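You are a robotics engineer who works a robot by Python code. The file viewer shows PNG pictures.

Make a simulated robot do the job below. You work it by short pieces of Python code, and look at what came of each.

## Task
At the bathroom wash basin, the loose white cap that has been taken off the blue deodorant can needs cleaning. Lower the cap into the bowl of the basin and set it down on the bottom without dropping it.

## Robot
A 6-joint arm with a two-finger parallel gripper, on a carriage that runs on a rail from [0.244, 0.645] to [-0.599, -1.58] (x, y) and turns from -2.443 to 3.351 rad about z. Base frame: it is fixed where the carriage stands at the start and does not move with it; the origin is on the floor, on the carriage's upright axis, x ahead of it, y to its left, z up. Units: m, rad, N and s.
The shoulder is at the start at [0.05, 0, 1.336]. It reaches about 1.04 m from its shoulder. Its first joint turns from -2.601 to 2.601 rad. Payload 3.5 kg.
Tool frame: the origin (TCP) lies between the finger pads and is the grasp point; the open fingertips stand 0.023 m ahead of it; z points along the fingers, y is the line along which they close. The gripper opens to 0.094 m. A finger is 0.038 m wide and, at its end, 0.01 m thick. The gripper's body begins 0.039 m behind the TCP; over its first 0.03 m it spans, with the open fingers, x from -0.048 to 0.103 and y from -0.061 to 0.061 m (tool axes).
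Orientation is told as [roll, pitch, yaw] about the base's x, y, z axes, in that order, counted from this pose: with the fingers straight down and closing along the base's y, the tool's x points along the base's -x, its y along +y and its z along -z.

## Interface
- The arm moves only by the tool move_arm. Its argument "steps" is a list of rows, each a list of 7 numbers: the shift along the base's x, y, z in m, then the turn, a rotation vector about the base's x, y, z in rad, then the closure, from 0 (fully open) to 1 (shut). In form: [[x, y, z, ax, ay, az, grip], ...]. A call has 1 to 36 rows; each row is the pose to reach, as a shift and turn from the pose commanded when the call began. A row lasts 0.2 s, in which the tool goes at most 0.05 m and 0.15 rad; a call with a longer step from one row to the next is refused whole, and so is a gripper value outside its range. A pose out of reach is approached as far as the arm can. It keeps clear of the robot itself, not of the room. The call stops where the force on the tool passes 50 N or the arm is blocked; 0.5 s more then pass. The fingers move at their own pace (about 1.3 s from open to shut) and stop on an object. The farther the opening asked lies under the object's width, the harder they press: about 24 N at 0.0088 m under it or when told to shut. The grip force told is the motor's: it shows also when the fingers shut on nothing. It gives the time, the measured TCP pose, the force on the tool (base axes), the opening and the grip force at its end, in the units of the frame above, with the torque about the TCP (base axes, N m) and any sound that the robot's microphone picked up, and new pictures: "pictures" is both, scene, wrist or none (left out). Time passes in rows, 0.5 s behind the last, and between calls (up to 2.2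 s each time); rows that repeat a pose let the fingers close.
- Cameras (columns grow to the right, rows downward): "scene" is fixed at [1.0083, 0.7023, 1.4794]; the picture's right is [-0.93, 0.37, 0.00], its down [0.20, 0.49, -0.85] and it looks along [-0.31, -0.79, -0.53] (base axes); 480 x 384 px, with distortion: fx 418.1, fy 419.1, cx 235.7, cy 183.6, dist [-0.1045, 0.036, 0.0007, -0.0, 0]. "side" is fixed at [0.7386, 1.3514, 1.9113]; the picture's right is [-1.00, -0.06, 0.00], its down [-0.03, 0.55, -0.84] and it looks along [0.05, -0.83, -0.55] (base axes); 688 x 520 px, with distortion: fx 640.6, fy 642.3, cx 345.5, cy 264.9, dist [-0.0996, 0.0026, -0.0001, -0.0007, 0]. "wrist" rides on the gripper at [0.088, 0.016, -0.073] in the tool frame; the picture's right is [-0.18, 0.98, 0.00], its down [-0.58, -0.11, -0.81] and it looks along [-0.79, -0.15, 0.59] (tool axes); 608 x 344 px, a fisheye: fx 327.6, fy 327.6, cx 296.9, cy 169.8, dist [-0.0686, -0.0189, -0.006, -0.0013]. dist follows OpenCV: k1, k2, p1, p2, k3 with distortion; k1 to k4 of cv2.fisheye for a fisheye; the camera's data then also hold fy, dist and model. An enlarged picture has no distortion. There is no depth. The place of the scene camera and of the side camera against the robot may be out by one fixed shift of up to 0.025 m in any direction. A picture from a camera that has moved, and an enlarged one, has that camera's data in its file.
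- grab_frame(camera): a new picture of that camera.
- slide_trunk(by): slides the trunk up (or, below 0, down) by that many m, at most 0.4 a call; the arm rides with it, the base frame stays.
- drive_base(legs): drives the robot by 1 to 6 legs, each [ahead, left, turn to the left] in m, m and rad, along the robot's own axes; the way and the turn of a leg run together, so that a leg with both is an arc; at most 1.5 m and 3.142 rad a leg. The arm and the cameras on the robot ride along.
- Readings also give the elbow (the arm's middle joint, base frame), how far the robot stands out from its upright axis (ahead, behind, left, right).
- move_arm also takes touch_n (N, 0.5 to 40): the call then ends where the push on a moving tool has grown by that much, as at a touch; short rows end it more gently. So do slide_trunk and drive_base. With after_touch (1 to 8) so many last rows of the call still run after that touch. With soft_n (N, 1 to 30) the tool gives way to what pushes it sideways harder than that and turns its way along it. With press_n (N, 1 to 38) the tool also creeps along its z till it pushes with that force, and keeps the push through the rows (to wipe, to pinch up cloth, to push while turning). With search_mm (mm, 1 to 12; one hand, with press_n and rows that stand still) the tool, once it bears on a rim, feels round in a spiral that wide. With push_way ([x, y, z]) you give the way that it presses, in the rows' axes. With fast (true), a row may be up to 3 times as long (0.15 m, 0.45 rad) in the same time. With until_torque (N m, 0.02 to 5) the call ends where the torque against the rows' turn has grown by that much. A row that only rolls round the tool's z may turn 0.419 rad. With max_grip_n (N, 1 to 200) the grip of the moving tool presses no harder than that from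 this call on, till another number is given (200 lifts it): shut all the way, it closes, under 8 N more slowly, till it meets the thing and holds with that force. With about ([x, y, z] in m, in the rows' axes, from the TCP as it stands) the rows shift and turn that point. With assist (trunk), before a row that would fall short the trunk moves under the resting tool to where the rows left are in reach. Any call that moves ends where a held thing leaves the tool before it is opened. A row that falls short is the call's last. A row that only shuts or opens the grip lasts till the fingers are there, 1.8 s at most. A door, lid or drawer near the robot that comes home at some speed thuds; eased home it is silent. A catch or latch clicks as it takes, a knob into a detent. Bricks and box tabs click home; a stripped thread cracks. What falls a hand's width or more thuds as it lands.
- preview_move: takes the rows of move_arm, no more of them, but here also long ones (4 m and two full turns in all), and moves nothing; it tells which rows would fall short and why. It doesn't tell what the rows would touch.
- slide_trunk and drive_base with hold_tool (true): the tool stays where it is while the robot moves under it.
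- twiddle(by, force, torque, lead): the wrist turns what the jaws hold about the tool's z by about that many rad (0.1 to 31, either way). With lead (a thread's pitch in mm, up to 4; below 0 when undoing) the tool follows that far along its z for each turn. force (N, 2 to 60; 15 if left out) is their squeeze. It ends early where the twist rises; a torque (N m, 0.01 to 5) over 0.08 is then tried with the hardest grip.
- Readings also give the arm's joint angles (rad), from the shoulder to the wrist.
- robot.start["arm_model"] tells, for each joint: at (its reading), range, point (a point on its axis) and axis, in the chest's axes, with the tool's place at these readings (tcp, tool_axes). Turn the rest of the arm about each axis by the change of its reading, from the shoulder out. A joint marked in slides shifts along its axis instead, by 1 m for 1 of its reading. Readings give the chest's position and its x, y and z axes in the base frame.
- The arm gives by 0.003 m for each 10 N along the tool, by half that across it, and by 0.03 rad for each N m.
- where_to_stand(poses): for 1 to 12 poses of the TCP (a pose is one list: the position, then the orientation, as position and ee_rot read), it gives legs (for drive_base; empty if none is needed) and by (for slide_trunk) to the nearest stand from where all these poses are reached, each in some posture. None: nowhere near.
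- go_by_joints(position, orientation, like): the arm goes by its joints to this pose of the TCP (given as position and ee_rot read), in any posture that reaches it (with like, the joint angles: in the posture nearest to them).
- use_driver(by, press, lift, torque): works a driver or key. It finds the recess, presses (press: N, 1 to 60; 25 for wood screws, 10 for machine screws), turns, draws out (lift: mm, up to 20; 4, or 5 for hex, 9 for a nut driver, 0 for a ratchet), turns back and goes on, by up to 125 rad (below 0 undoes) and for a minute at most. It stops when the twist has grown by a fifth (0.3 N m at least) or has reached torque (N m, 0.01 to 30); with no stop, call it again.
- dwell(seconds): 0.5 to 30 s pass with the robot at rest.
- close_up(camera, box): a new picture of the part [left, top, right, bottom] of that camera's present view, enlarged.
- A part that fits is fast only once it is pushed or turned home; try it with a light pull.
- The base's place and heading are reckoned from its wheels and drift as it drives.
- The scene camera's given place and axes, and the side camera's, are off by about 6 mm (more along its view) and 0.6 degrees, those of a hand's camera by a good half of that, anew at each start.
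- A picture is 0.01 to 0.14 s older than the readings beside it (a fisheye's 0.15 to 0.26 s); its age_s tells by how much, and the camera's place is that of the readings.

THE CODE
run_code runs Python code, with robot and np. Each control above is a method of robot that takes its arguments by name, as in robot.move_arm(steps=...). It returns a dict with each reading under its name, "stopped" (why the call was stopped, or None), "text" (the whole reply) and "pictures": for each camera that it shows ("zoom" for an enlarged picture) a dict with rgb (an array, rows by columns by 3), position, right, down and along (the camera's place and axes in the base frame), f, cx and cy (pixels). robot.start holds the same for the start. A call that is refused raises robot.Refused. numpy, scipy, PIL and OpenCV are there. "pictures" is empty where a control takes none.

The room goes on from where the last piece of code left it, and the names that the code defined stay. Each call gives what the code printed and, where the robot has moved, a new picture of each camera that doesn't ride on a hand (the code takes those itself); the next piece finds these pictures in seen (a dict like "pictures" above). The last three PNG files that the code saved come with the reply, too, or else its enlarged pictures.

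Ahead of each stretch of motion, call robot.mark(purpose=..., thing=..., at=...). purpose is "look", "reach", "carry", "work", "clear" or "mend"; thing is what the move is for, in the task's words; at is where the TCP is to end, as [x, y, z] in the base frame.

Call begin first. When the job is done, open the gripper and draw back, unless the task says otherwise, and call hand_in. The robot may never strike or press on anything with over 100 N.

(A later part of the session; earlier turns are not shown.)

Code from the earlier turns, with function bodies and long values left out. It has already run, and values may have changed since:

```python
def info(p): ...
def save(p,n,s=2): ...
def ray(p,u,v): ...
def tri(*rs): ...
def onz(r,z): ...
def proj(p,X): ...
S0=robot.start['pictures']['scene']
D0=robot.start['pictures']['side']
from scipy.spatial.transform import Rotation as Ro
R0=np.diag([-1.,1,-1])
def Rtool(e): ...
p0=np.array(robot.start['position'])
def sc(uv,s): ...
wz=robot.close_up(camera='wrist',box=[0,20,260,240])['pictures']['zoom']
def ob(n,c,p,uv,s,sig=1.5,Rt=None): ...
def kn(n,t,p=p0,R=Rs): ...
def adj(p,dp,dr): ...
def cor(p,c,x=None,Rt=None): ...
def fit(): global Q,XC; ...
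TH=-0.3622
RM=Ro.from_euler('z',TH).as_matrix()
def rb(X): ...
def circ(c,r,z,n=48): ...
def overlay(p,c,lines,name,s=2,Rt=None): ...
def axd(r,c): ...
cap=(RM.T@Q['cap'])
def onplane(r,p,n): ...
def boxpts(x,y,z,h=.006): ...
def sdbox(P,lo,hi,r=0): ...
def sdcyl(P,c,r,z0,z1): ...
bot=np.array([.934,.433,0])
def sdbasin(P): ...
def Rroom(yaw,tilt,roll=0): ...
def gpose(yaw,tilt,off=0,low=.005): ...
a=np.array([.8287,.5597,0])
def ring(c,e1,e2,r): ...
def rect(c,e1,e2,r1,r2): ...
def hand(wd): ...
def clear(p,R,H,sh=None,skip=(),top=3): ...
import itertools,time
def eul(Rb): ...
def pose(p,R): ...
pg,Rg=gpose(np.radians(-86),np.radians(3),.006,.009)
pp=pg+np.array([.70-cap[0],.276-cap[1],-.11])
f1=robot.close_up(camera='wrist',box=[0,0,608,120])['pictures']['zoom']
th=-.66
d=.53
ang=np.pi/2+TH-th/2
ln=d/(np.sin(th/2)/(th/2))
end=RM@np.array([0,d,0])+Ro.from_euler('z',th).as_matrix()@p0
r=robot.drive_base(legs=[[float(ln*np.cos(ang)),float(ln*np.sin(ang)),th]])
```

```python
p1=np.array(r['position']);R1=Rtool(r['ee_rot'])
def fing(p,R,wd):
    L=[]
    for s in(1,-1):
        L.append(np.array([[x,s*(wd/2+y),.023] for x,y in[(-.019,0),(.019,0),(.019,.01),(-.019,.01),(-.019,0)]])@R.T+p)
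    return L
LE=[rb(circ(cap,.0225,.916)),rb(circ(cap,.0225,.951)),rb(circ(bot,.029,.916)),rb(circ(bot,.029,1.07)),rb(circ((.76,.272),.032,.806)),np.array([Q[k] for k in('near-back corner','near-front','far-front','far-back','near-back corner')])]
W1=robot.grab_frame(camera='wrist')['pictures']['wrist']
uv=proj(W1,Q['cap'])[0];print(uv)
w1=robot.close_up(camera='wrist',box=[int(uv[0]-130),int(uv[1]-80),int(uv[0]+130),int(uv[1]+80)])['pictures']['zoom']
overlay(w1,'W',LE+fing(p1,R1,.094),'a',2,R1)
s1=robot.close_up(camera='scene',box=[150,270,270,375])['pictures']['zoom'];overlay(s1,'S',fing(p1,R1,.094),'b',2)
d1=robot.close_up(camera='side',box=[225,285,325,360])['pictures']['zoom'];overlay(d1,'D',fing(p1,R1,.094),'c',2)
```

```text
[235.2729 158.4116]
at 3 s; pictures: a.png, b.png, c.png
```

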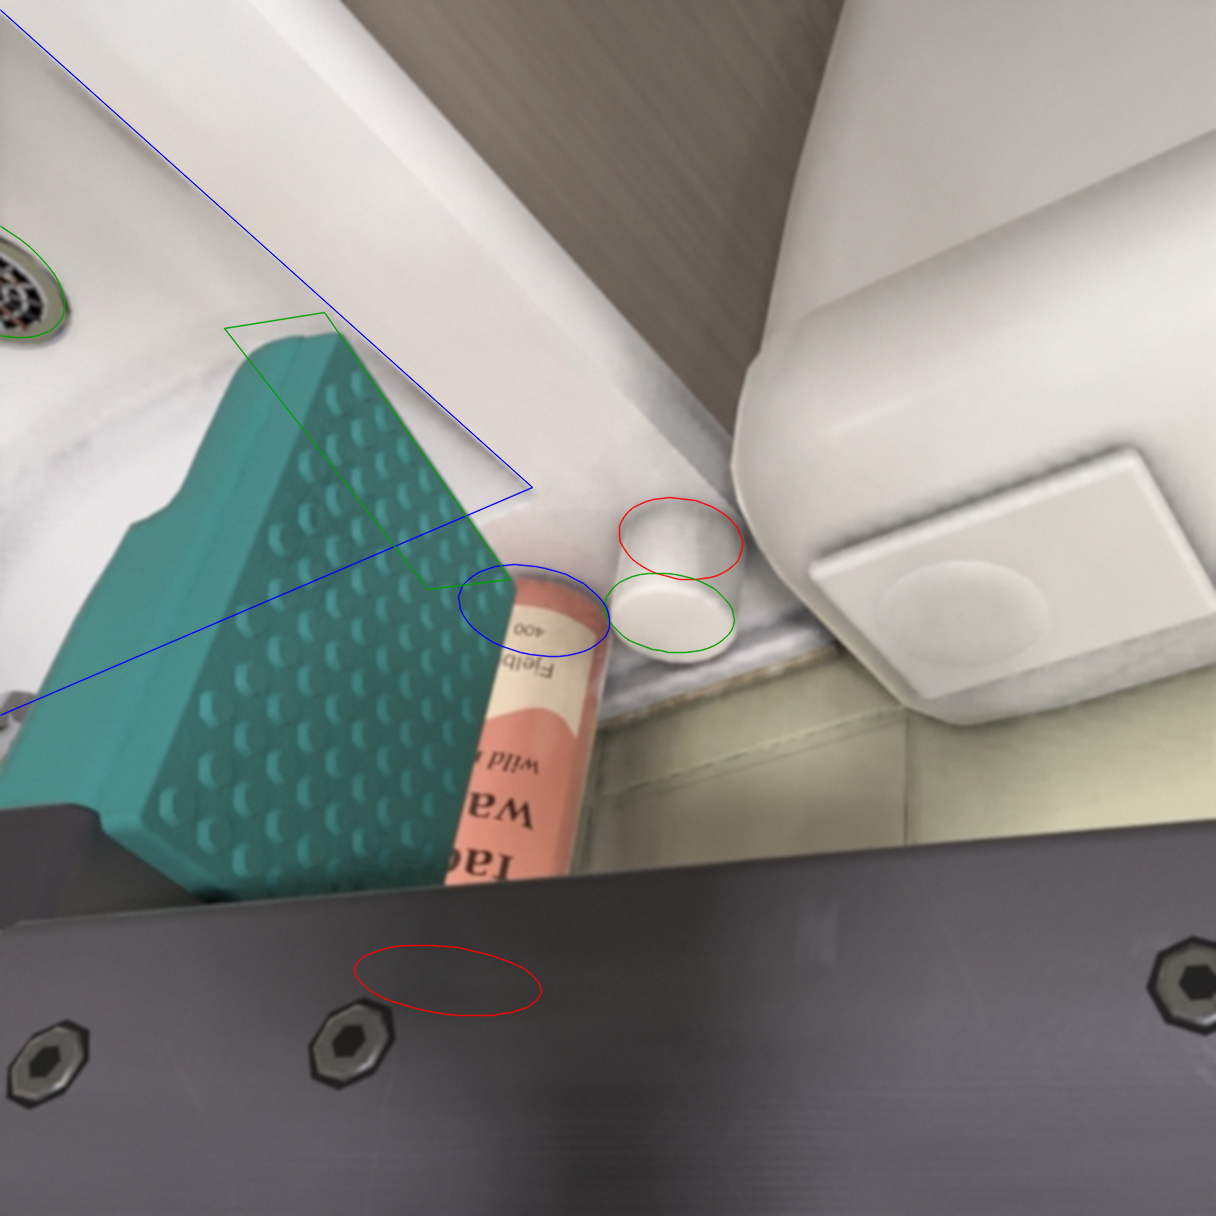

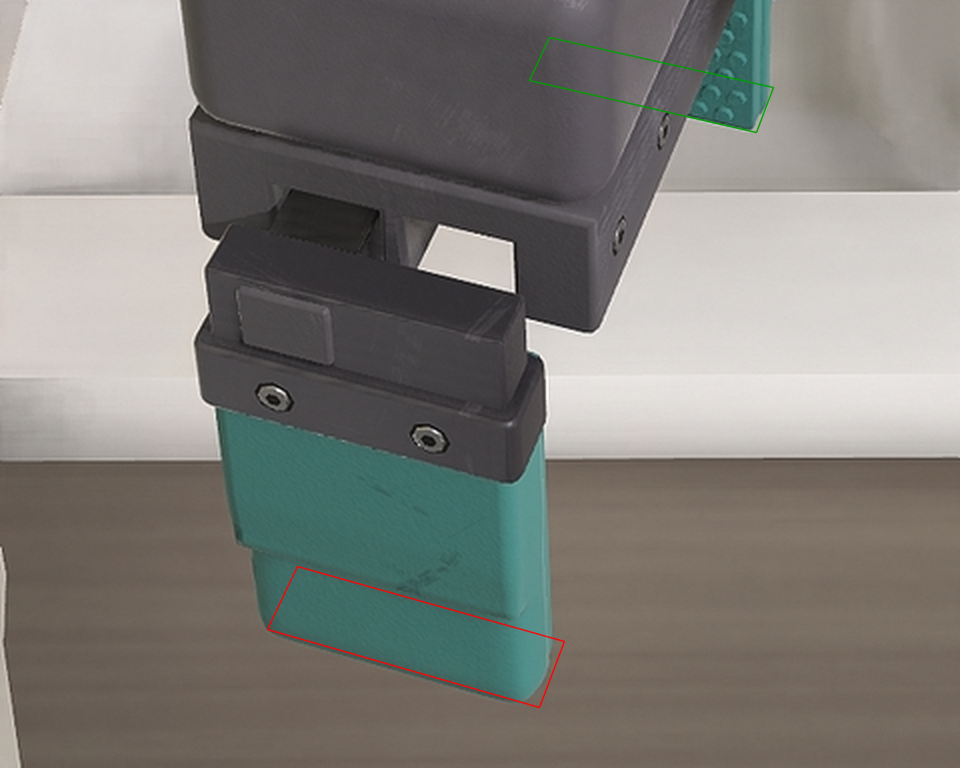

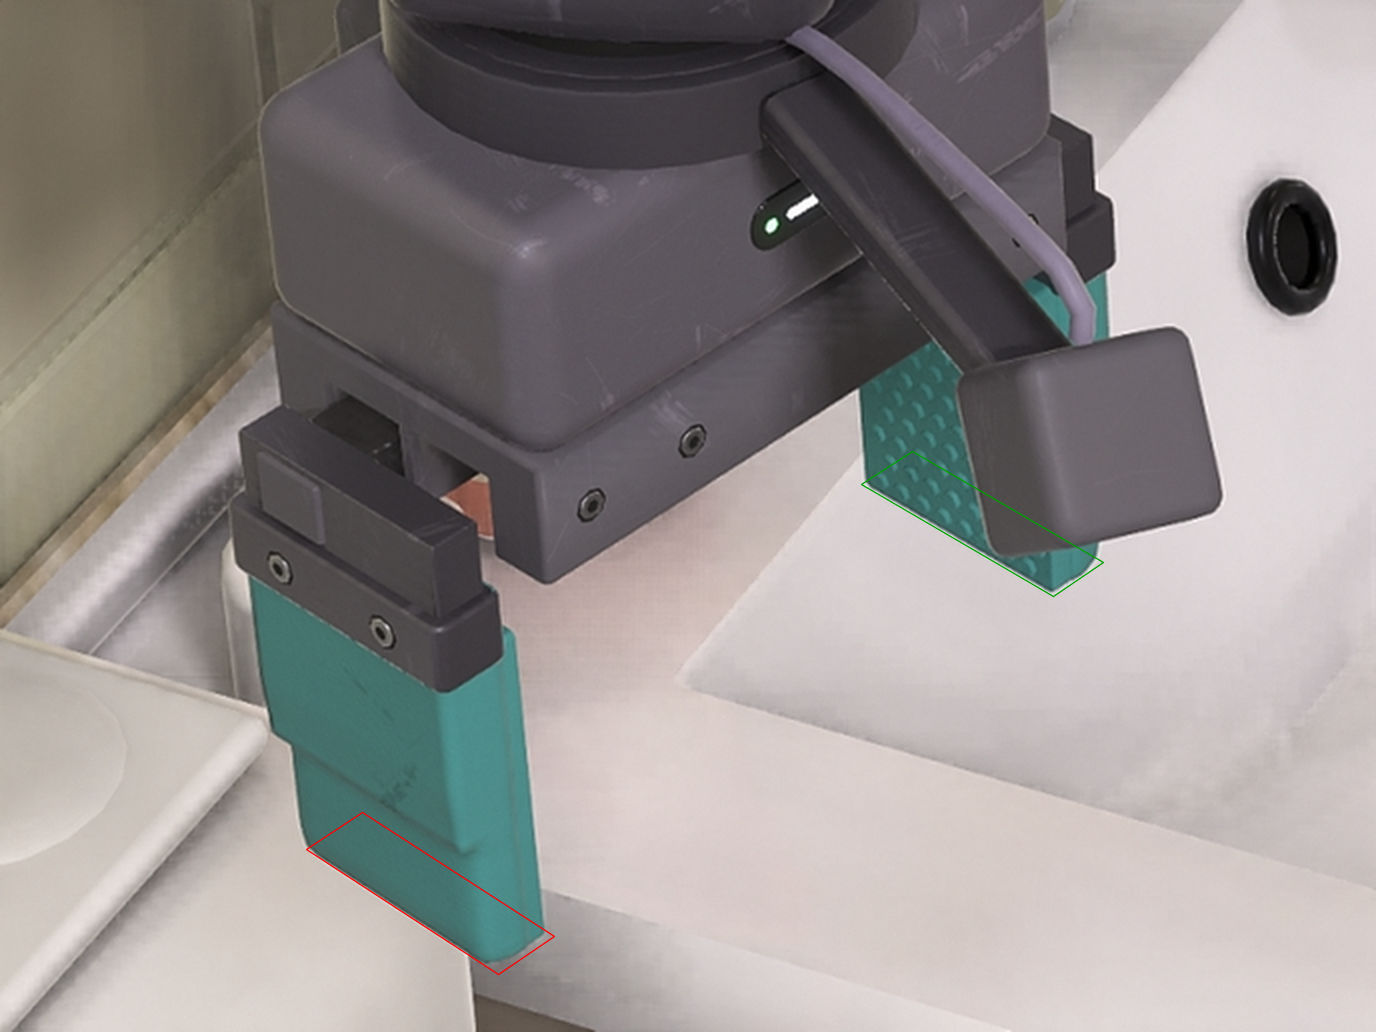

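```python
kn('t1',(-.018,-.047,.023));kn('t2',(.018,-.047,.023));kn('t3',(-.018,.047,.023));kn('t4',(-.0185,.056,.023));kn('t5',(.0185,.056,.023));kn('t6',(.018,.047,.023))
kn('u1',(-.018,-.047,.023),p1,R1);kn('u2',(.018,-.047,.023),p1,R1);kn('us1',(-.0101,.0614,-.0328),p1,R1);kn('us2',(.0101,.0614,-.0328),p1,R1)
ob('u1','D',d1,(866,484),2,2);ob('u2','D',d1,(1053,592),2,2);ob('u2','S',s1,(752,129),2,2)
ob('us1','D',d1,(279,568),2,2);ob('us2','D',d1,(382,631),2,2);ob('us1','S',s1,(274,397),2,2);ob('us2','S',s1,(429,439),2,2)
for n,uv in {'cap':(672,625),'near-back corner':(532,497),'fl1':(809,574),'fl4':(1131,455),'label':(594,633),'label2':(576,736)}.items(): ob(n,'W',w1,uv,2,1.2,R1)
fit()
for k in ['cap','pump top','label','drain','near-back corner','near-front','fl1','fl4','wall1','wall3']: print(k,RM.T@Q[k])
cap=RM.T@Q['cap'];bot=RM.T@Q['pump top']-[.0007,.0005,0]
LE=[rb(circ(cap,.0225,.916)),rb(circ(cap,.0225,.951)),rb(circ(bot,.029,.916)),rb(circ(bot,.029,1.07)),np.array([Q[k] for k in('near-back corner','near-front','far-front','far-back','near-back corner')]),rb(np.array([[1,.566,.965],[.825,.566,.965],[.825,.9,.965]]))]
overlay(w1,'W',LE,'a',2,R1)
SH=RM.T@(np.array(r['chest position'])+.05*np.array(r['chest axes'][0]));print(SH)
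for yaw,tilt,ro,off in itertools.product((-85,-80,-75),(3,4),(1,2,3),(.006,)):
    p,R=gpose(np.radians(yaw),np.radians(tilt),off,.010);R=Rroom(*np.radians([yaw,tilt,ro]));wc=p-R[:,2]*.172
    print(yaw,tilt,ro,np.linalg.norm((wc-SH)[:2]).round(4),clear(p,R,hand(.068),SH[:2],skip={('finger','basin')}))
```

```text
[[ 0.0097 -0.0142  0.0025]
 [ 0.0005  0.0024  0.0048]
 [-0.0033 -0.004   0.0099]
 [ 0.0006 -0.0048 -0.0041]
 [-0.002  -0.0058 -0.0018]
 [-0.0049  0.0049  0.001 ]
 [ 0.0064  0.0021  0.0018]] 24.603505576552585
[('u2', 'D', array([-2.2,  0.6])), ('u2', 'S', array([-2. ,  1.4])), ('near-back corner', 'W', array([ 0.9, -1.7]))]
cap [0.9284 0.5073 0.9521]
pump top [0.9341 0.434  1.1312]
label [0.941  0.457  0.9295]
drain [0.7629 0.2657 0.8036]
near-back corner [0.8815 0.4772 0.9152]
near-front [0.5886 0.4785 0.9154]
fl1 [0.8884 0.5939 0.9935]
fl4 [0.8902 0.6919 0.9905]
wall1 [1.0006 0.5631 1.1115]
wall3 [0.9991 0.4159 0.9625]
[0.0482 0.5136 1.3365]
-85 3 1 0.876 [(0.0055, 'box', 'bottle'), (0.0114, 'cam', 'cistern'), (0.0177, 'wrist', 'bottle')]
-85 3 2 0.873 [(0.0056, 'box', 'bottle'), (0.0116, 'cam', 'cistern'), (0.0177, 'wrist', 'bottle')]
-85 3 3 0.87 [(0.0055, 'box', 'bottle'), (0.0118, 'cam', 'cistern'), (0.0178, 'wrist', 'bottle')]
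-85 4 1 0.8758 [(0.0064, 'box', 'bottle'), (0.01, 'cam', 'cistern'), (0.0186, 'finger+1', 'wall')]
-85 4 2 0.8728 [(0.0064, 'box', 'bottle'), (0.0102, 'cam', 'cistern'), (0.0191, 'finger+1', 'wall')]
-85 4 3 0.8698 [(0.0064, 'box', 'bottle'), (0.0105, 'cam', 'cistern'), (0.0195, 'finger+1', 'wall')]
-80 3 1 0.8747 [(0.0052, 'box', 'bottle'), (0.0114, 'cam', 'cistern'), (0.0175, 'wrist', 'bottle')]
-80 3 2 0.8718 [(0.0051, 'box', 'bottle'), (0.0116, 'cam', 'cistern'), (0.0174, 'wrist', 'bottle')]
-80 3 3 0.8688 [(0.0051, 'box', 'bottle'), (0.0118, 'cam', 'cistern'), (0.0173, 'wrist', 'bottle')]
-80 4 1 0.8742 [(0.006, 'box', 'bottle'), (0.01, 'cam', 'cistern'), (0.0178, 'body', 'wall')]
-80 4 2 0.8713 [(0.006, 'box', 'bottle'), (0.0102, 'cam', 'cistern'), (0.0185, 'body', 'wall')]
-80 4 3 0.8683 [(0.0059, 'box', 'bottle'), (0.0105, 'cam', 'cistern'), (0.0189, 'finger+1', 'wall')]
-75 3 1 0.8735 [(0.0042, 'box', 'bottle'), (0.0114, 'cam', 'cistern'), (0.017, 'body', 'cistern')]
-75 3 2 0.8706 [(0.0041, 'box', 'bottle'), (0.0116, 'cam', 'cistern'), (0.017, 'wrist', 'bottle')]
-75 3 3 0.8677 [(0.0041, 'box', 'bottle'), (0.0118, 'cam', 'cistern'), (0.0168, 'wrist', 'bottle')]
-75 4 1 0.8728 [(0.0051, 'box', 'bottle'), (0.01, 'cam', 'cistern'), (0.0163, 'body', 'cistern')]
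-75 4 2 0.8698 [(0.005, 'box', 'bottle'), (0.0102, 'cam', 'cistern'), (0.0169, 'body', 'cistern')]
-75 4 3 0.8669 [(0.0049, 'box', 'bottle'), (0.0105, 'cam', 'cistern'), (0.0174, 'body', 'cistern')]
at 3 s; pictures: a.png
```

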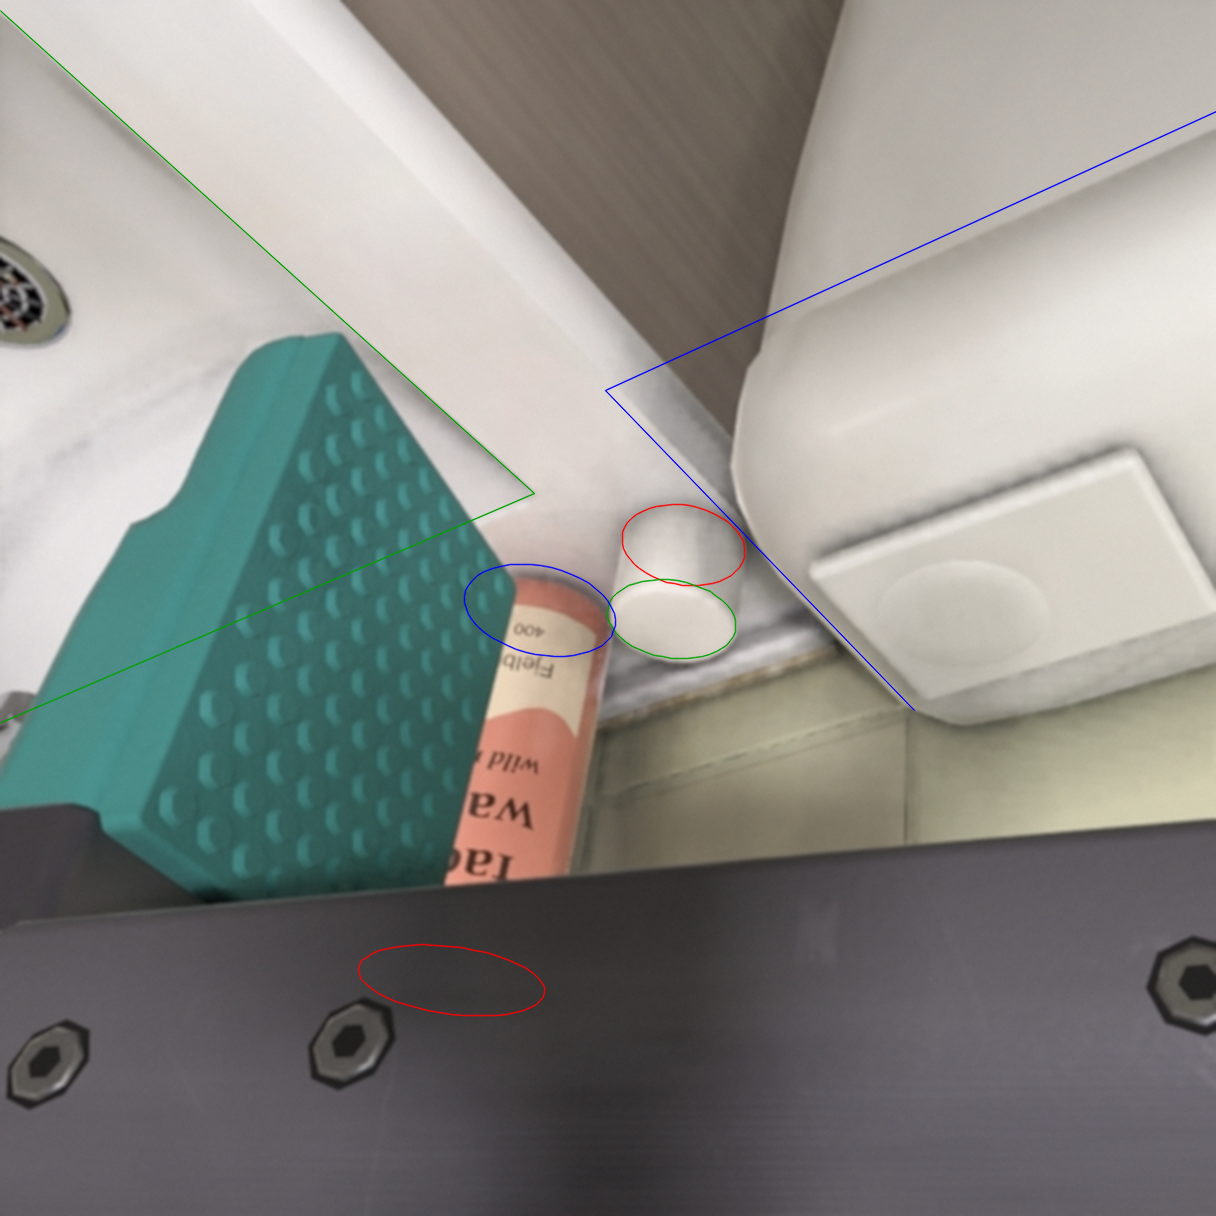

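```python
from scipy.spatial.transform import Slerp
def cur(r): return RM.T@np.array(r['position']),RM.T@Rtool(r['ee_rot'])
def bez(C,t):
    C=[np.array(c,float) for c in C]
    while len(C)>1: C=[(1-t)*a+t*b for a,b in zip(C,C[1:])]
    return C[0]
def path(p,R,C,Re,n,g0,g1,rot_end=1.,rot_start=0.):
    wz_=(p-R[:,2]*.172)[2];sl=Slerp([0,1],Ro.from_matrix([R,Re]));out=[]
    for i in range(1,n+1):
        s=i/n;t=.35*s+.65*(.5-.5*np.cos(np.pi*s));k=np.clip((t-rot_start)/(rot_end-rot_start),0,1)
        Ri=sl(k).as_matrix();xy=bez([p[:2]]+list(C),t)
        out.append((np.r_[xy,wz_+.172*Ri[2,2]],Ri,g0+(g1-g0)*k))
    return out
def rows(p,R,pts): return [[float(x) for x in np.r_[RM@(q-p),RM@Ro.from_matrix(Ri@R.T).as_rotvec(),g]] for q,Ri,g in pts]
pg,_=gpose(np.radians(-82),np.radians(3.5),.009,.010);Rg=Rroom(*np.radians([-82,3.5,2.5]));print(pg,np.linalg.norm((pg-Rg[:,2]*.172-SH)[:2]),clear(pg,Rg,hand(.068),SH[:2],top=5))
GO=1-.068/.094
p,R=cur(r);p[2]=.992
pts=path(p,R,[(.745,.58),(.78,.528),(.865,.521)],Rg,11,GO,GO,.9)
for q,Ri,g in pts: print(q,clear(q,Ri,hand(.08),SH[:2],top=2))
print(np.linalg.norm(np.diff(np.array([[0]*7]+rows(p,R,pts))[:,:6].reshape(-1,2,3),axis=0),axis=2).max(0))
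print(robot.preview_move(steps=rows(p,R,pts+[(np.r_[pg[:2],pts[-1][0][2]],Rg,GO)]))['text'])
```

```text
[0.9272 0.5162 0.9501] 0.8701867637859799 [(0.0081, 'finger-1', 'basin'), (0.0087, 'box', 'bottle'), (0.011, 'cam', 'cistern'), (0.0115, 'finger+1', 'basin'), (0.0189, 'body', 'cistern')]
[0.7298 0.6976 0.992 ] [(0.0597, 'finger+1', 'cistern'), (0.0742, 'box', 'cistern')]
[0.7342 0.6718 0.992 ] [(0.0518, 'finger+1', 'cistern'), (0.0703, 'body', 'cistern')]
[0.7409 0.6415 0.992 ] [(0.041, 'finger+1', 'cistern'), (0.064, 'body', 'cistern')]
[0.7504 0.6105 0.9921] [(0.0272, 'finger+1', 'cistern'), (0.0553, 'finger-1', 'basin')]
[0.7632 0.5823 0.9921] [(0.0109, 'finger+1', 'cistern'), (0.0513, 'body', 'cistern')]
[0.7794 0.5593 0.9922] [(-0.0037, 'finger+1', 'cistern'), (0.0489, 'body', 'cistern')]
[0.7982 0.5425 0.9923] [(-0.0124, 'finger+1', 'cistern'), (0.0466, 'body', 'cistern')]
[0.8182 0.5315 0.9924] [(0.0036, 'finger+1', 'cistern'), (0.0467, 'body', 'cistern')]
[0.8376 0.5253 0.9925] [(0.0151, 'finger+1', 'cistern'), (0.0462, 'finger-1', 'cistern')]
[0.8538 0.5222 0.9925] [(0.019, 'finger+1', 'cistern'), (0.038, 'finger-1', 'cistern')]
[0.865  0.521  0.9925] [(0.0202, 'finger+1', 'cistern'), (0.0334, 'box', 'bottle')]
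[0.0324 0.1557]
every row is in reach
at 3 s; pictures: scene, side
```

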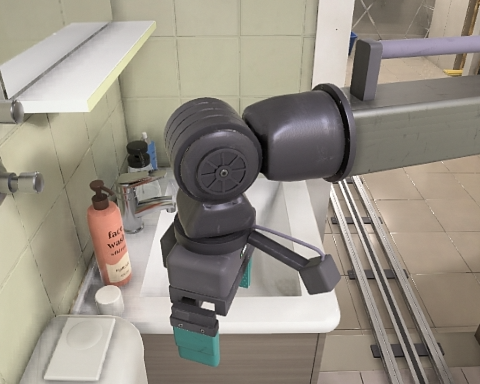

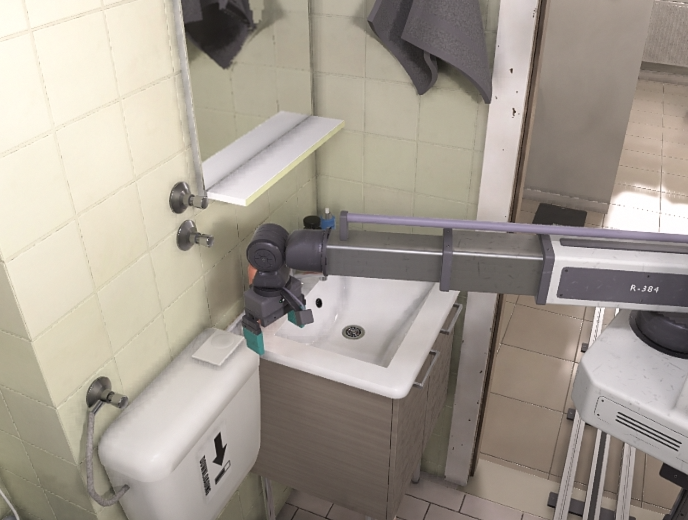

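```python
C1=[(.735,.555),(.76,.517),(.865,.519)]
p,R=cur(r);p[2]=1.005
pts=path(p,R,C1,Rg,13,GO,GO,.85)
cl=[clear(q,Ri,hand(.085),SH[:2],top=1)[0] for q,Ri,g in pts];print(cl)
st=np.linalg.norm(np.diff(np.array([[0]*7]+rows(p,R,pts))[:,:6].reshape(-1,2,3),axis=0),axis=2).max(0);print(st)
print(clear(np.r_[pg[:2],1.005],Rg,hand(.068),SH[:2],top=5))
assert min(cl)[0]>.012 and st[1]<.15
robot.mark(purpose='reach',thing='loose white cap',at=[float(x) for x in RM@pg])
r=robot.slide_trunk(by=float(1.005-r['position'][2]));print(r['stopped'],cur(r)[0])
assert r['stopped'] is None
p,R=cur(r);pts=path(p,R,C1,Rg,13,GO,GO,.85)
r=robot.move_arm(steps=rows(p,R,pts));print(r['text']);print(cur(r)[0],pts[-1][0])
def look(cx=None,wd=None):
    global wv,sv,dv
    pb=np.array(r['position']);Rb=Rtool(r['ee_rot']);cx=Q['cap'] if cx is None else cx
    F=fing(pb,Rb,r['width'])
    wv=robot.grab_frame(camera='wrist')['pictures']['wrist'];overlay(wv,'W',LE[:4]+F,'a',2,Rb)
    u,v=proj(cor(S0,'S'),cx+[0,0,.04])[0];v=min(v,320);sv=robot.close_up(camera='scene',box=[int(u-80),int(v-64),int(u+80),int(v+64)])['pictures']['zoom'];overlay(sv,'S',LE[:2]+F,'b',2)
    u,v=proj(cor(D0,'D'),cx+[0,0,.04])[0];dv=robot.close_up(camera='side',box=[int(u-80),int(v-60),int(u+80),int(v+60)])['pictures']['zoom'];overlay(dv,'D',LE[:2]+F,'c',2)
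look()
```

```text
[(0.0613, 'finger+1', 'cistern'), (0.0566, 'finger+1', 'cistern'), (0.0501, 'finger+1', 'cistern'), (0.0418, 'finger+1', 'cistern'), (0.0316, 'finger+1', 'cistern'), (0.0195, 'finger+1', 'cistern'), (0.0135, 'finger+1', 'cistern'), (0.0052, 'finger+1', 'cistern'), (0.0109, 'finger+1', 'cistern'), (0.0204, 'finger+1', 'cistern'), (0.0232, 'finger+1', 'cistern'), (0.0237, 'finger+1', 'cistern'), (0.0237, 'finger+1', 'cistern')]
[0.0295 0.1396]
[(0.0039, 'joint', 'valve'), (0.0087, 'box', 'bottle'), (0.0194, 'finger+1', 'wall'), (0.0196, 'body', 'wall'), (0.0217, 'arm', 'valve')]
Traceback (most recent call last):
  File "code19", line 7, in <module>
    assert min(cl)[0]>.012 and st[1]<.15
           ^^^^^^^^^^^^^^^^^^^^^^^^^^^^^
AssertionError
at 3 s; pictures: none, as the robot has not moved
```

```python
def look(cx=None):
    global wv,sv,dv
    pb=np.array(r['position']);Rb=Rtool(r['ee_rot']);cx=Q['cap'] if cx is None else cx
    F=fing(pb,Rb,r['width'])
    wv=robot.grab_frame(camera='wrist')['pictures']['wrist'];overlay(wv,'W',LE[:4]+F,'a',2,Rb)
    u,v=proj(cor(S0,'S'),cx+[0,0,.04])[0];v=min(v,320);sv=robot.close_up(camera='scene',box=[int(u-80),int(v-64),int(u+80),int(v+64)])['pictures']['zoom'];overlay(sv,'S',LE[:2]+F,'b',2)
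    u,v=proj(cor(D0,'D'),cx+[0,0,.04])[0];dv=robot.close_up(camera='side',box=[int(u-80),int(v-60),int(u+80),int(v+60)])['pictures']['zoom'];overlay(dv,'D',LE[:2]+F,'c',2)
C1=[(.727,.53),(.745,.508),(.865,.518)]
p,R=cur(r);p[2]=.995
pts=path(p,R,C1,Rg,14,GO,GO,.75)
cl=[clear(q,Ri,hand(.075),SH[:2],top=1)[0] for q,Ri,g in pts];print(min(cl))
st=np.linalg.norm(np.diff(np.array([[0]*7]+rows(p,R,pts))[:,:6].reshape(-1,2,3),axis=0),axis=2).max(0);print(st)
assert min(cl)[0]>.015 and st[1]<.15
robot.mark(purpose='reach',thing='loose white cap',at=[float(x) for x in RM@pg])
r=robot.slide_trunk(by=float(.995-r['position'][2]));print(r['stopped'],cur(r)[0])
assert r['stopped'] is None
p,R=cur(r);pts=path(p,R,C1,Rg,14,GO,GO,.75)
r=robot.move_arm(steps=rows(p,R,pts));print(r['text']);print(cur(r)[0],pts[-1][0])
look()
```

```text
(0.0191, 'finger+1', 'cistern')
[0.0298 0.1463]
None [0.728  0.7163 0.9939]
time: 8.6
position: [0.9929, 0.1779, 0.9966]
ee_rot: [0.043, -0.06, -1.795]
ft_force: [0.7, -0.2, -0.3]
moment: [0.0, -0.01, -0.01]
width: 0.0679
grasp_force: 0.0
joint angles: [-0.321, 0.0, 0.188, 0.22, -0.054, -1.52, 1.449]
elbow: [0.8961, 0.2273, 1.1656]
joints allow a turn about the tool's z of: [1.571, -4.363]
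trunk travel left (down, up): [-0.692, 0.278]
robot x, y, heading: [0.1892, 0.497, -0.669]
stands out: [0.881, 0.228, 0.39, 2.354]
chest position: [0.1873, 0.4959, 1.1679]
chest axes: [[0.7851, -0.6193, 0.0], [0.6193, 0.7851, 0.0], [0.0, 0.0, 1.0]]
[0.8654 0.5182 0.9966] [0.865  0.518  0.9944]
at 9 s; pictures: scene, side, a.png, b.png, c.png
```

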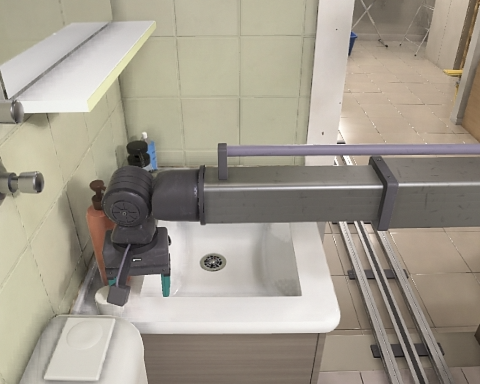

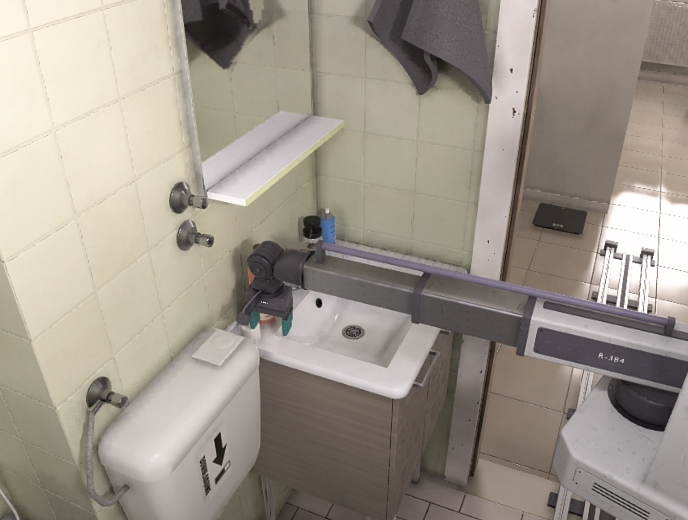

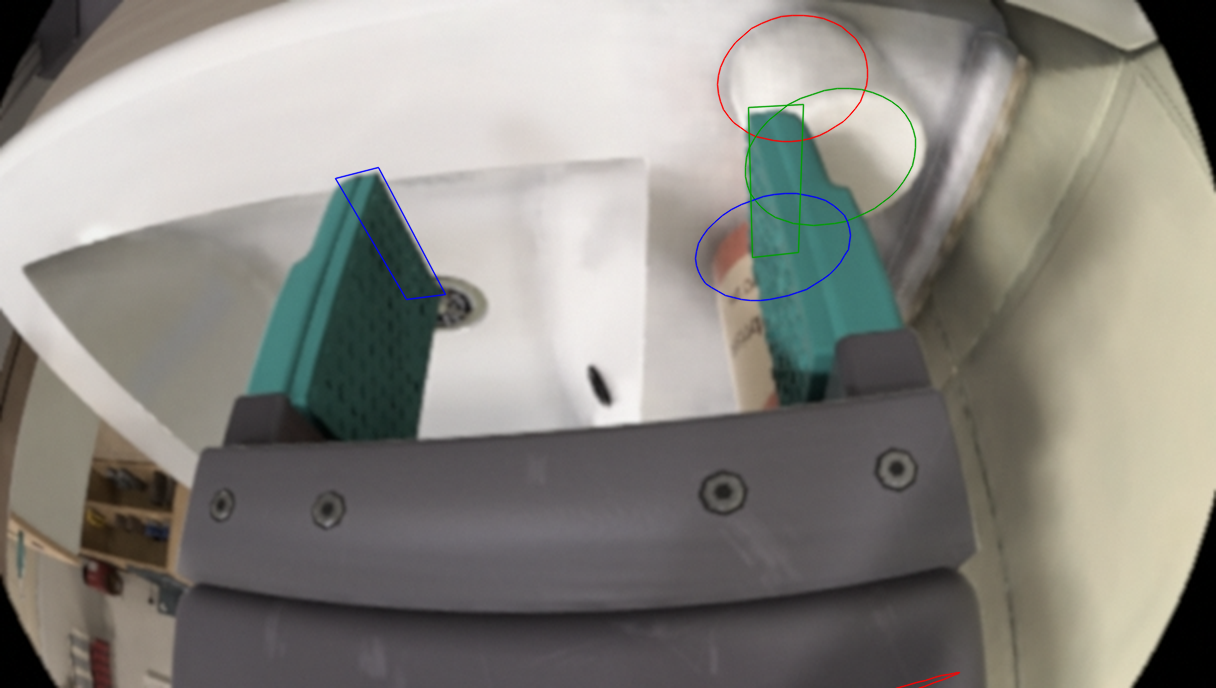

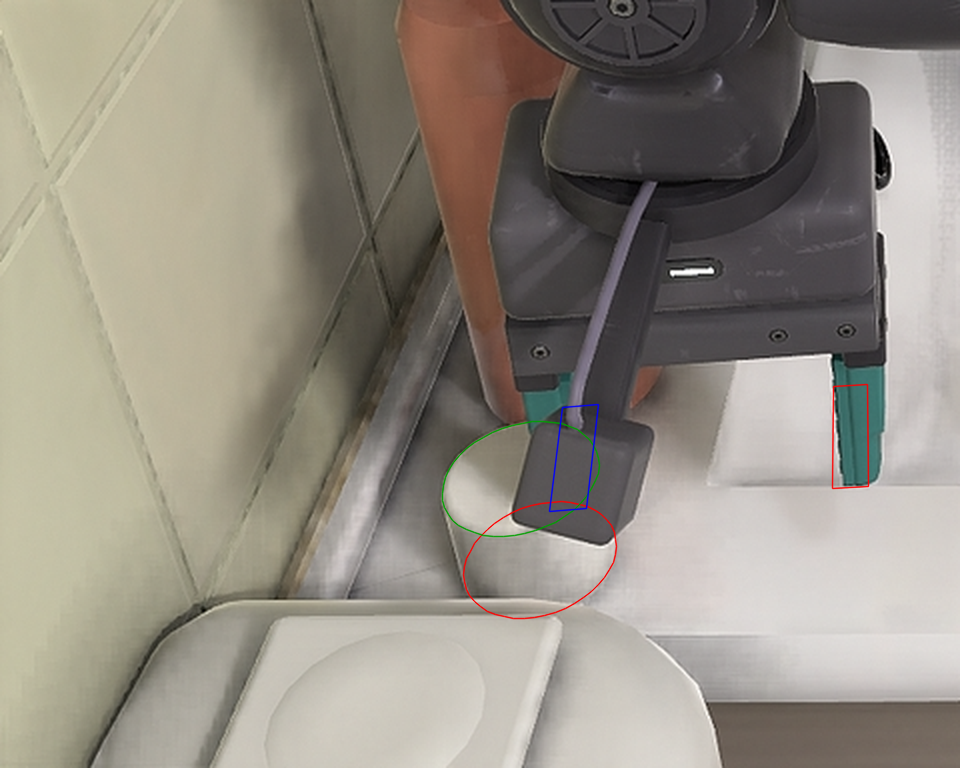

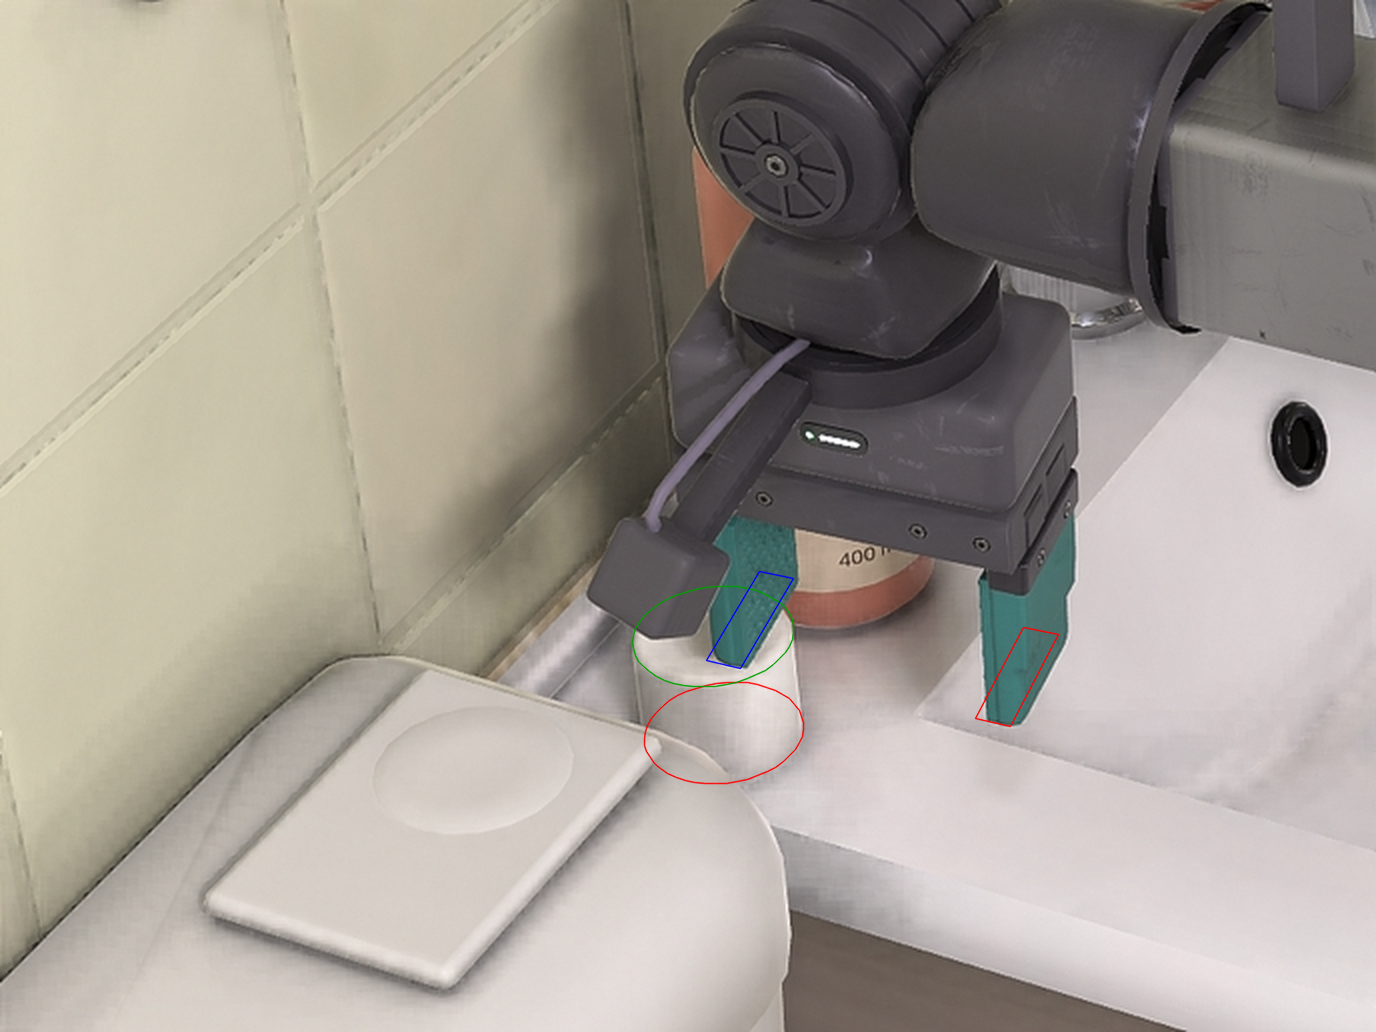

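```python
pg=np.array([.9288,.5165,.950]);Rg=Rroom(*np.radians([-82,3.5,2.8]))
p,R=cur(r);pts=path(p,R,[pg[:2]],Rg,5,GO,GO)
print(robot.preview_move(steps=rows(p,R,pts))['text'])
r=robot.move_arm(steps=rows(p,R,pts));print(r['text']);print(cur(r)[0],pts[-1][0])
look()
```

```text
every row is in reach
time: 10.0
position: [1.0505, 0.153, 0.9966]
ee_rot: [0.05, -0.061, -1.797]
ft_force: [0.6, -0.4, -0.1]
moment: [0.01, -0.04, -0.02]
width: 0.0679
grasp_force: 0.0
joint angles: [-0.318, 0.0, 0.232, 0.237, -0.054, -1.513, 1.447]
elbow: [0.9542, 0.2005, 1.1643]
joints allow a turn about the tool's z of: [1.571, -4.363]
trunk travel left (down, up): [-0.692, 0.278]
robot x, y, heading: [0.1892, 0.497, -0.669]
stands out: [0.941, 0.228, 0.39, 2.354]
chest position: [0.1874, 0.4959, 1.1679]
chest axes: [[0.7851, -0.6193, 0.0], [0.6193, 0.7851, 0.0], [0.0001, 0.0, 1.0]]
[0.9281 0.5153 0.9966] [0.9288 0.5165 0.9967]
at 10 s; pictures: scene, side, a.png, b.png, c.png
```

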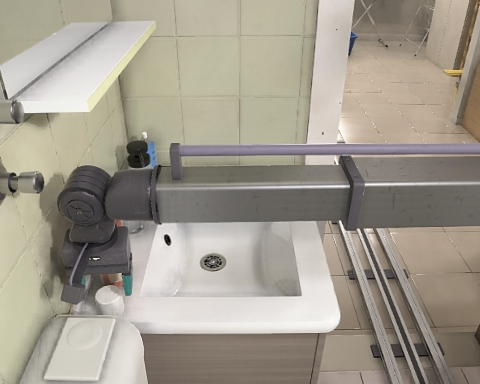

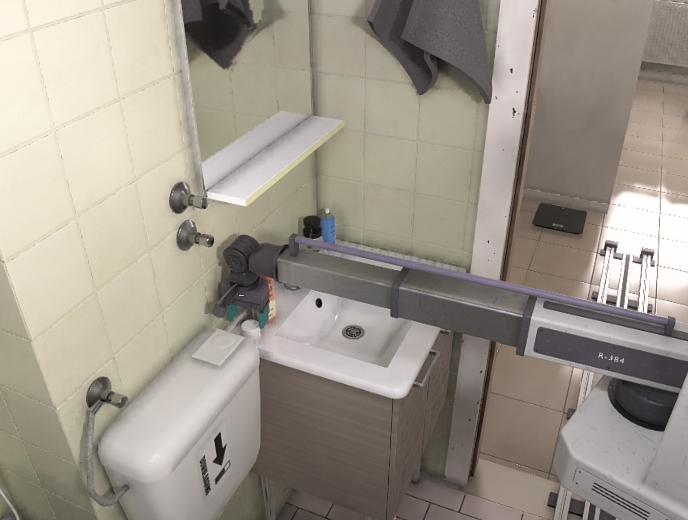

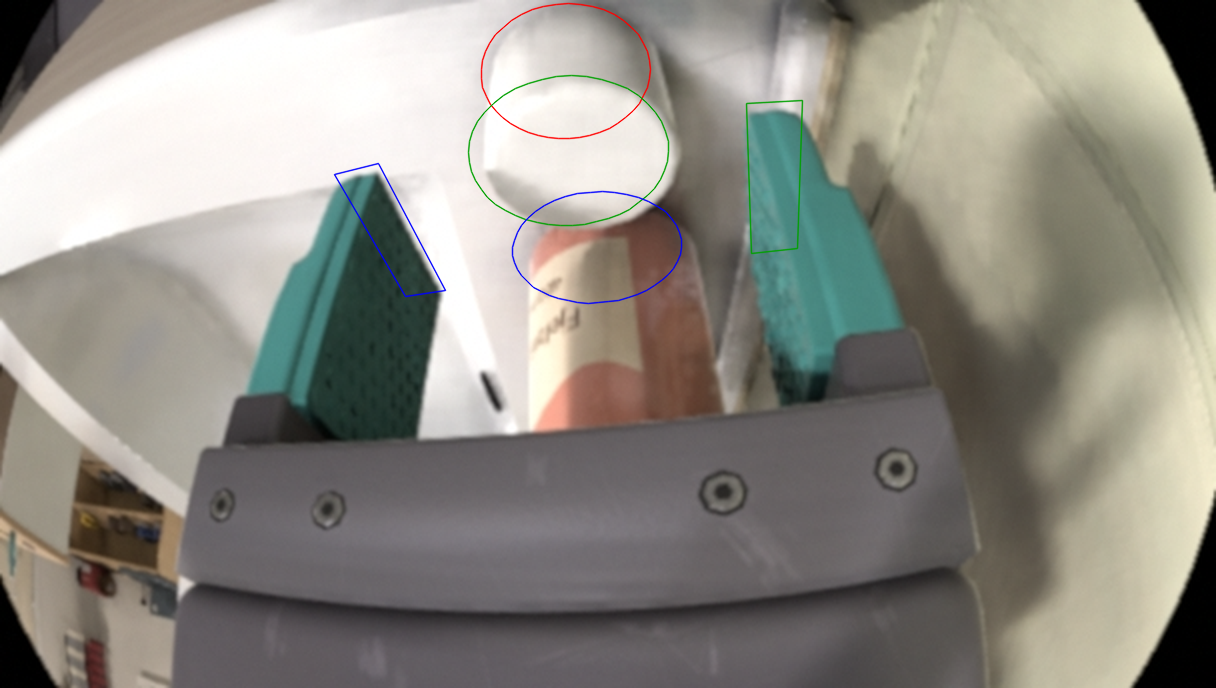

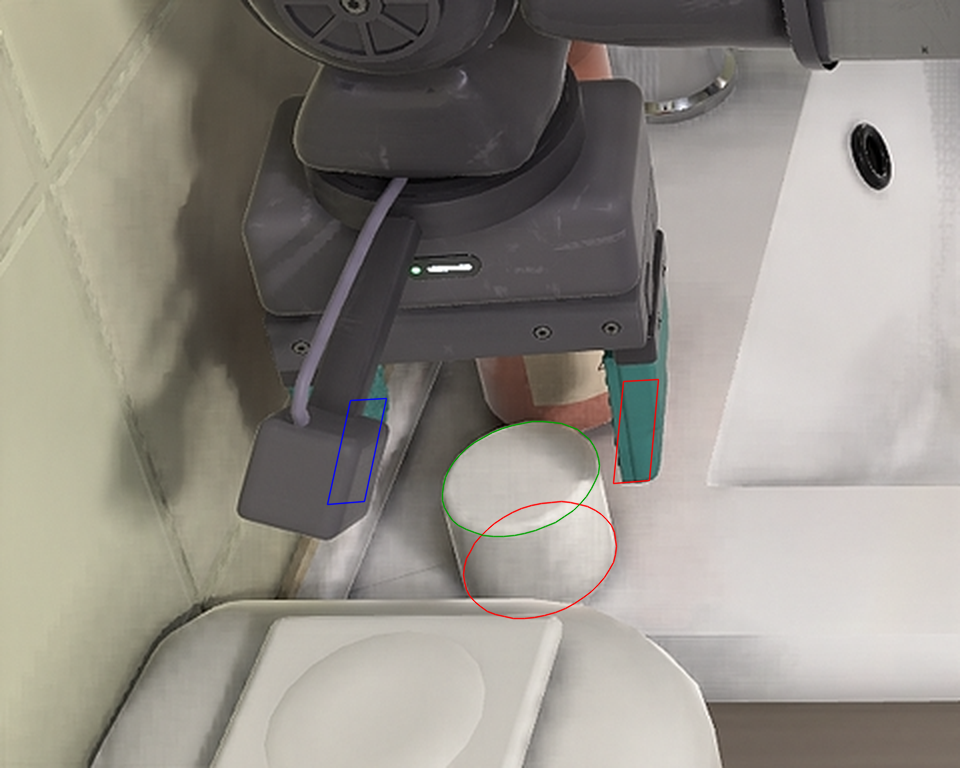

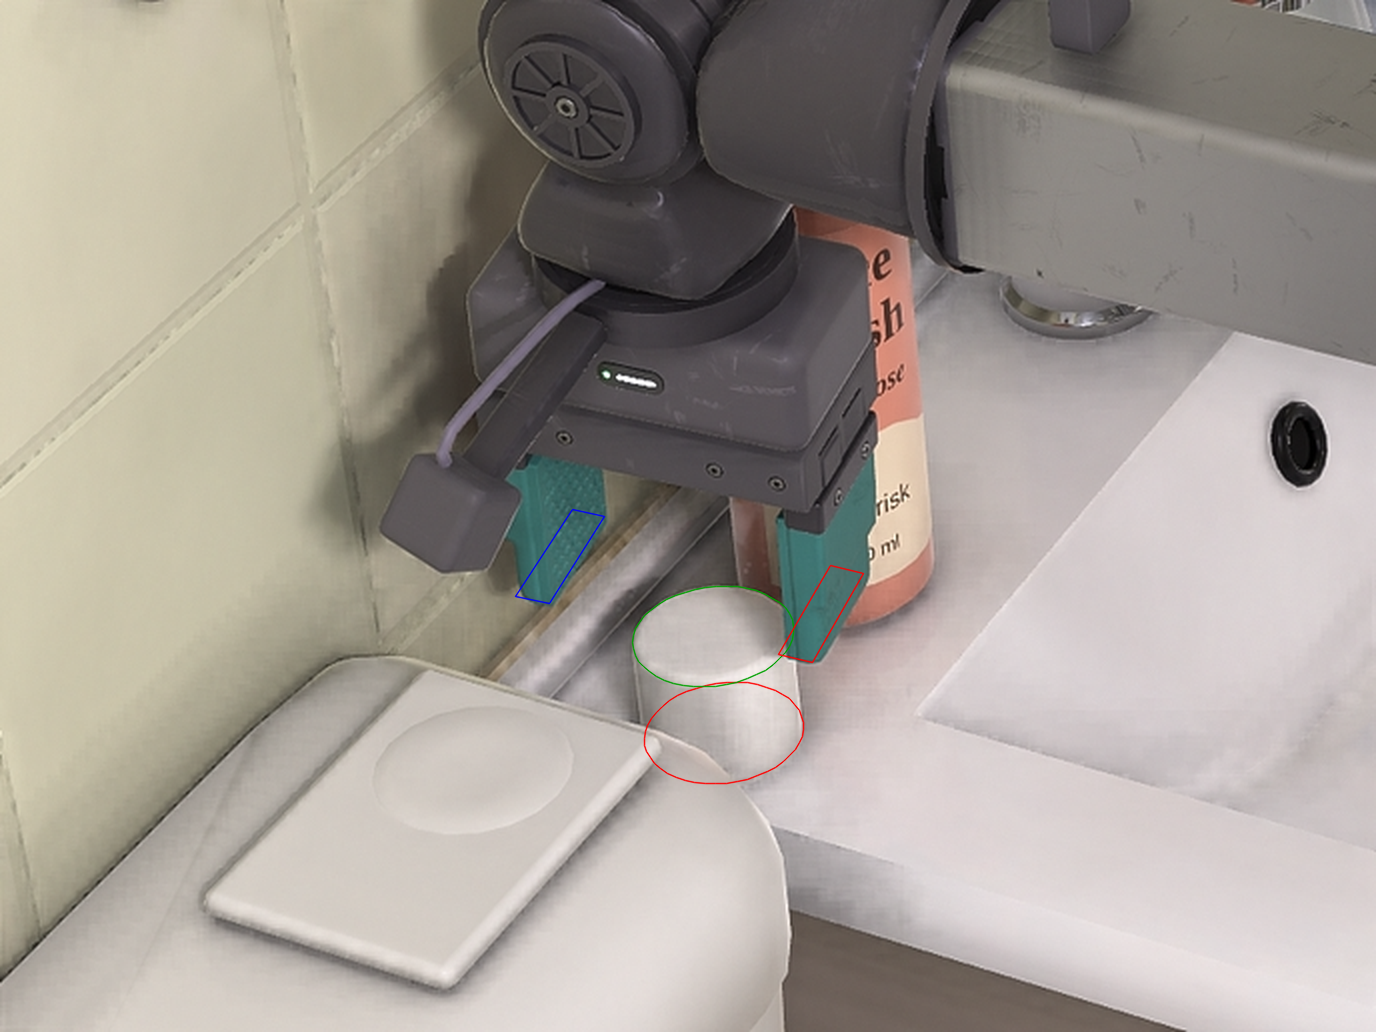

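```python
r=robot.slide_trunk(by=float(.950-r['position'][2]),touch_n=3);print(r['text']);print(cur(r)[0])
look()
```

```text
time: 13.4
position: [1.0497, 0.1536, 0.9485]
ee_rot: [0.052, -0.061, -1.796]
ft_force: [0.2, -0.3, -0.6]
moment: [-0.01, 0.01, 0.02]
width: 0.0679
grasp_force: 0.1
joint angles: [-0.318, 0.0, 0.232, 0.237, -0.054, -1.511, 1.447]
elbow: [0.9511, 0.1986, 1.1188]
trunk travel left (down, up): [-0.646, 0.324]
robot x, y, heading: [0.1892, 0.497, -0.669]
stands out: [0.941, 0.228, 0.39, 2.354]
chest position: [0.1886, 0.496, 1.121]
chest axes: [[0.7851, -0.6193, 0.0], [0.6193, 0.7851, 0.0], [0.0, 0.0, 1.0]]
[0.9272 0.5156 0.9485]
at 13 s; pictures: scene, side, a.png, b.png, c.png
```

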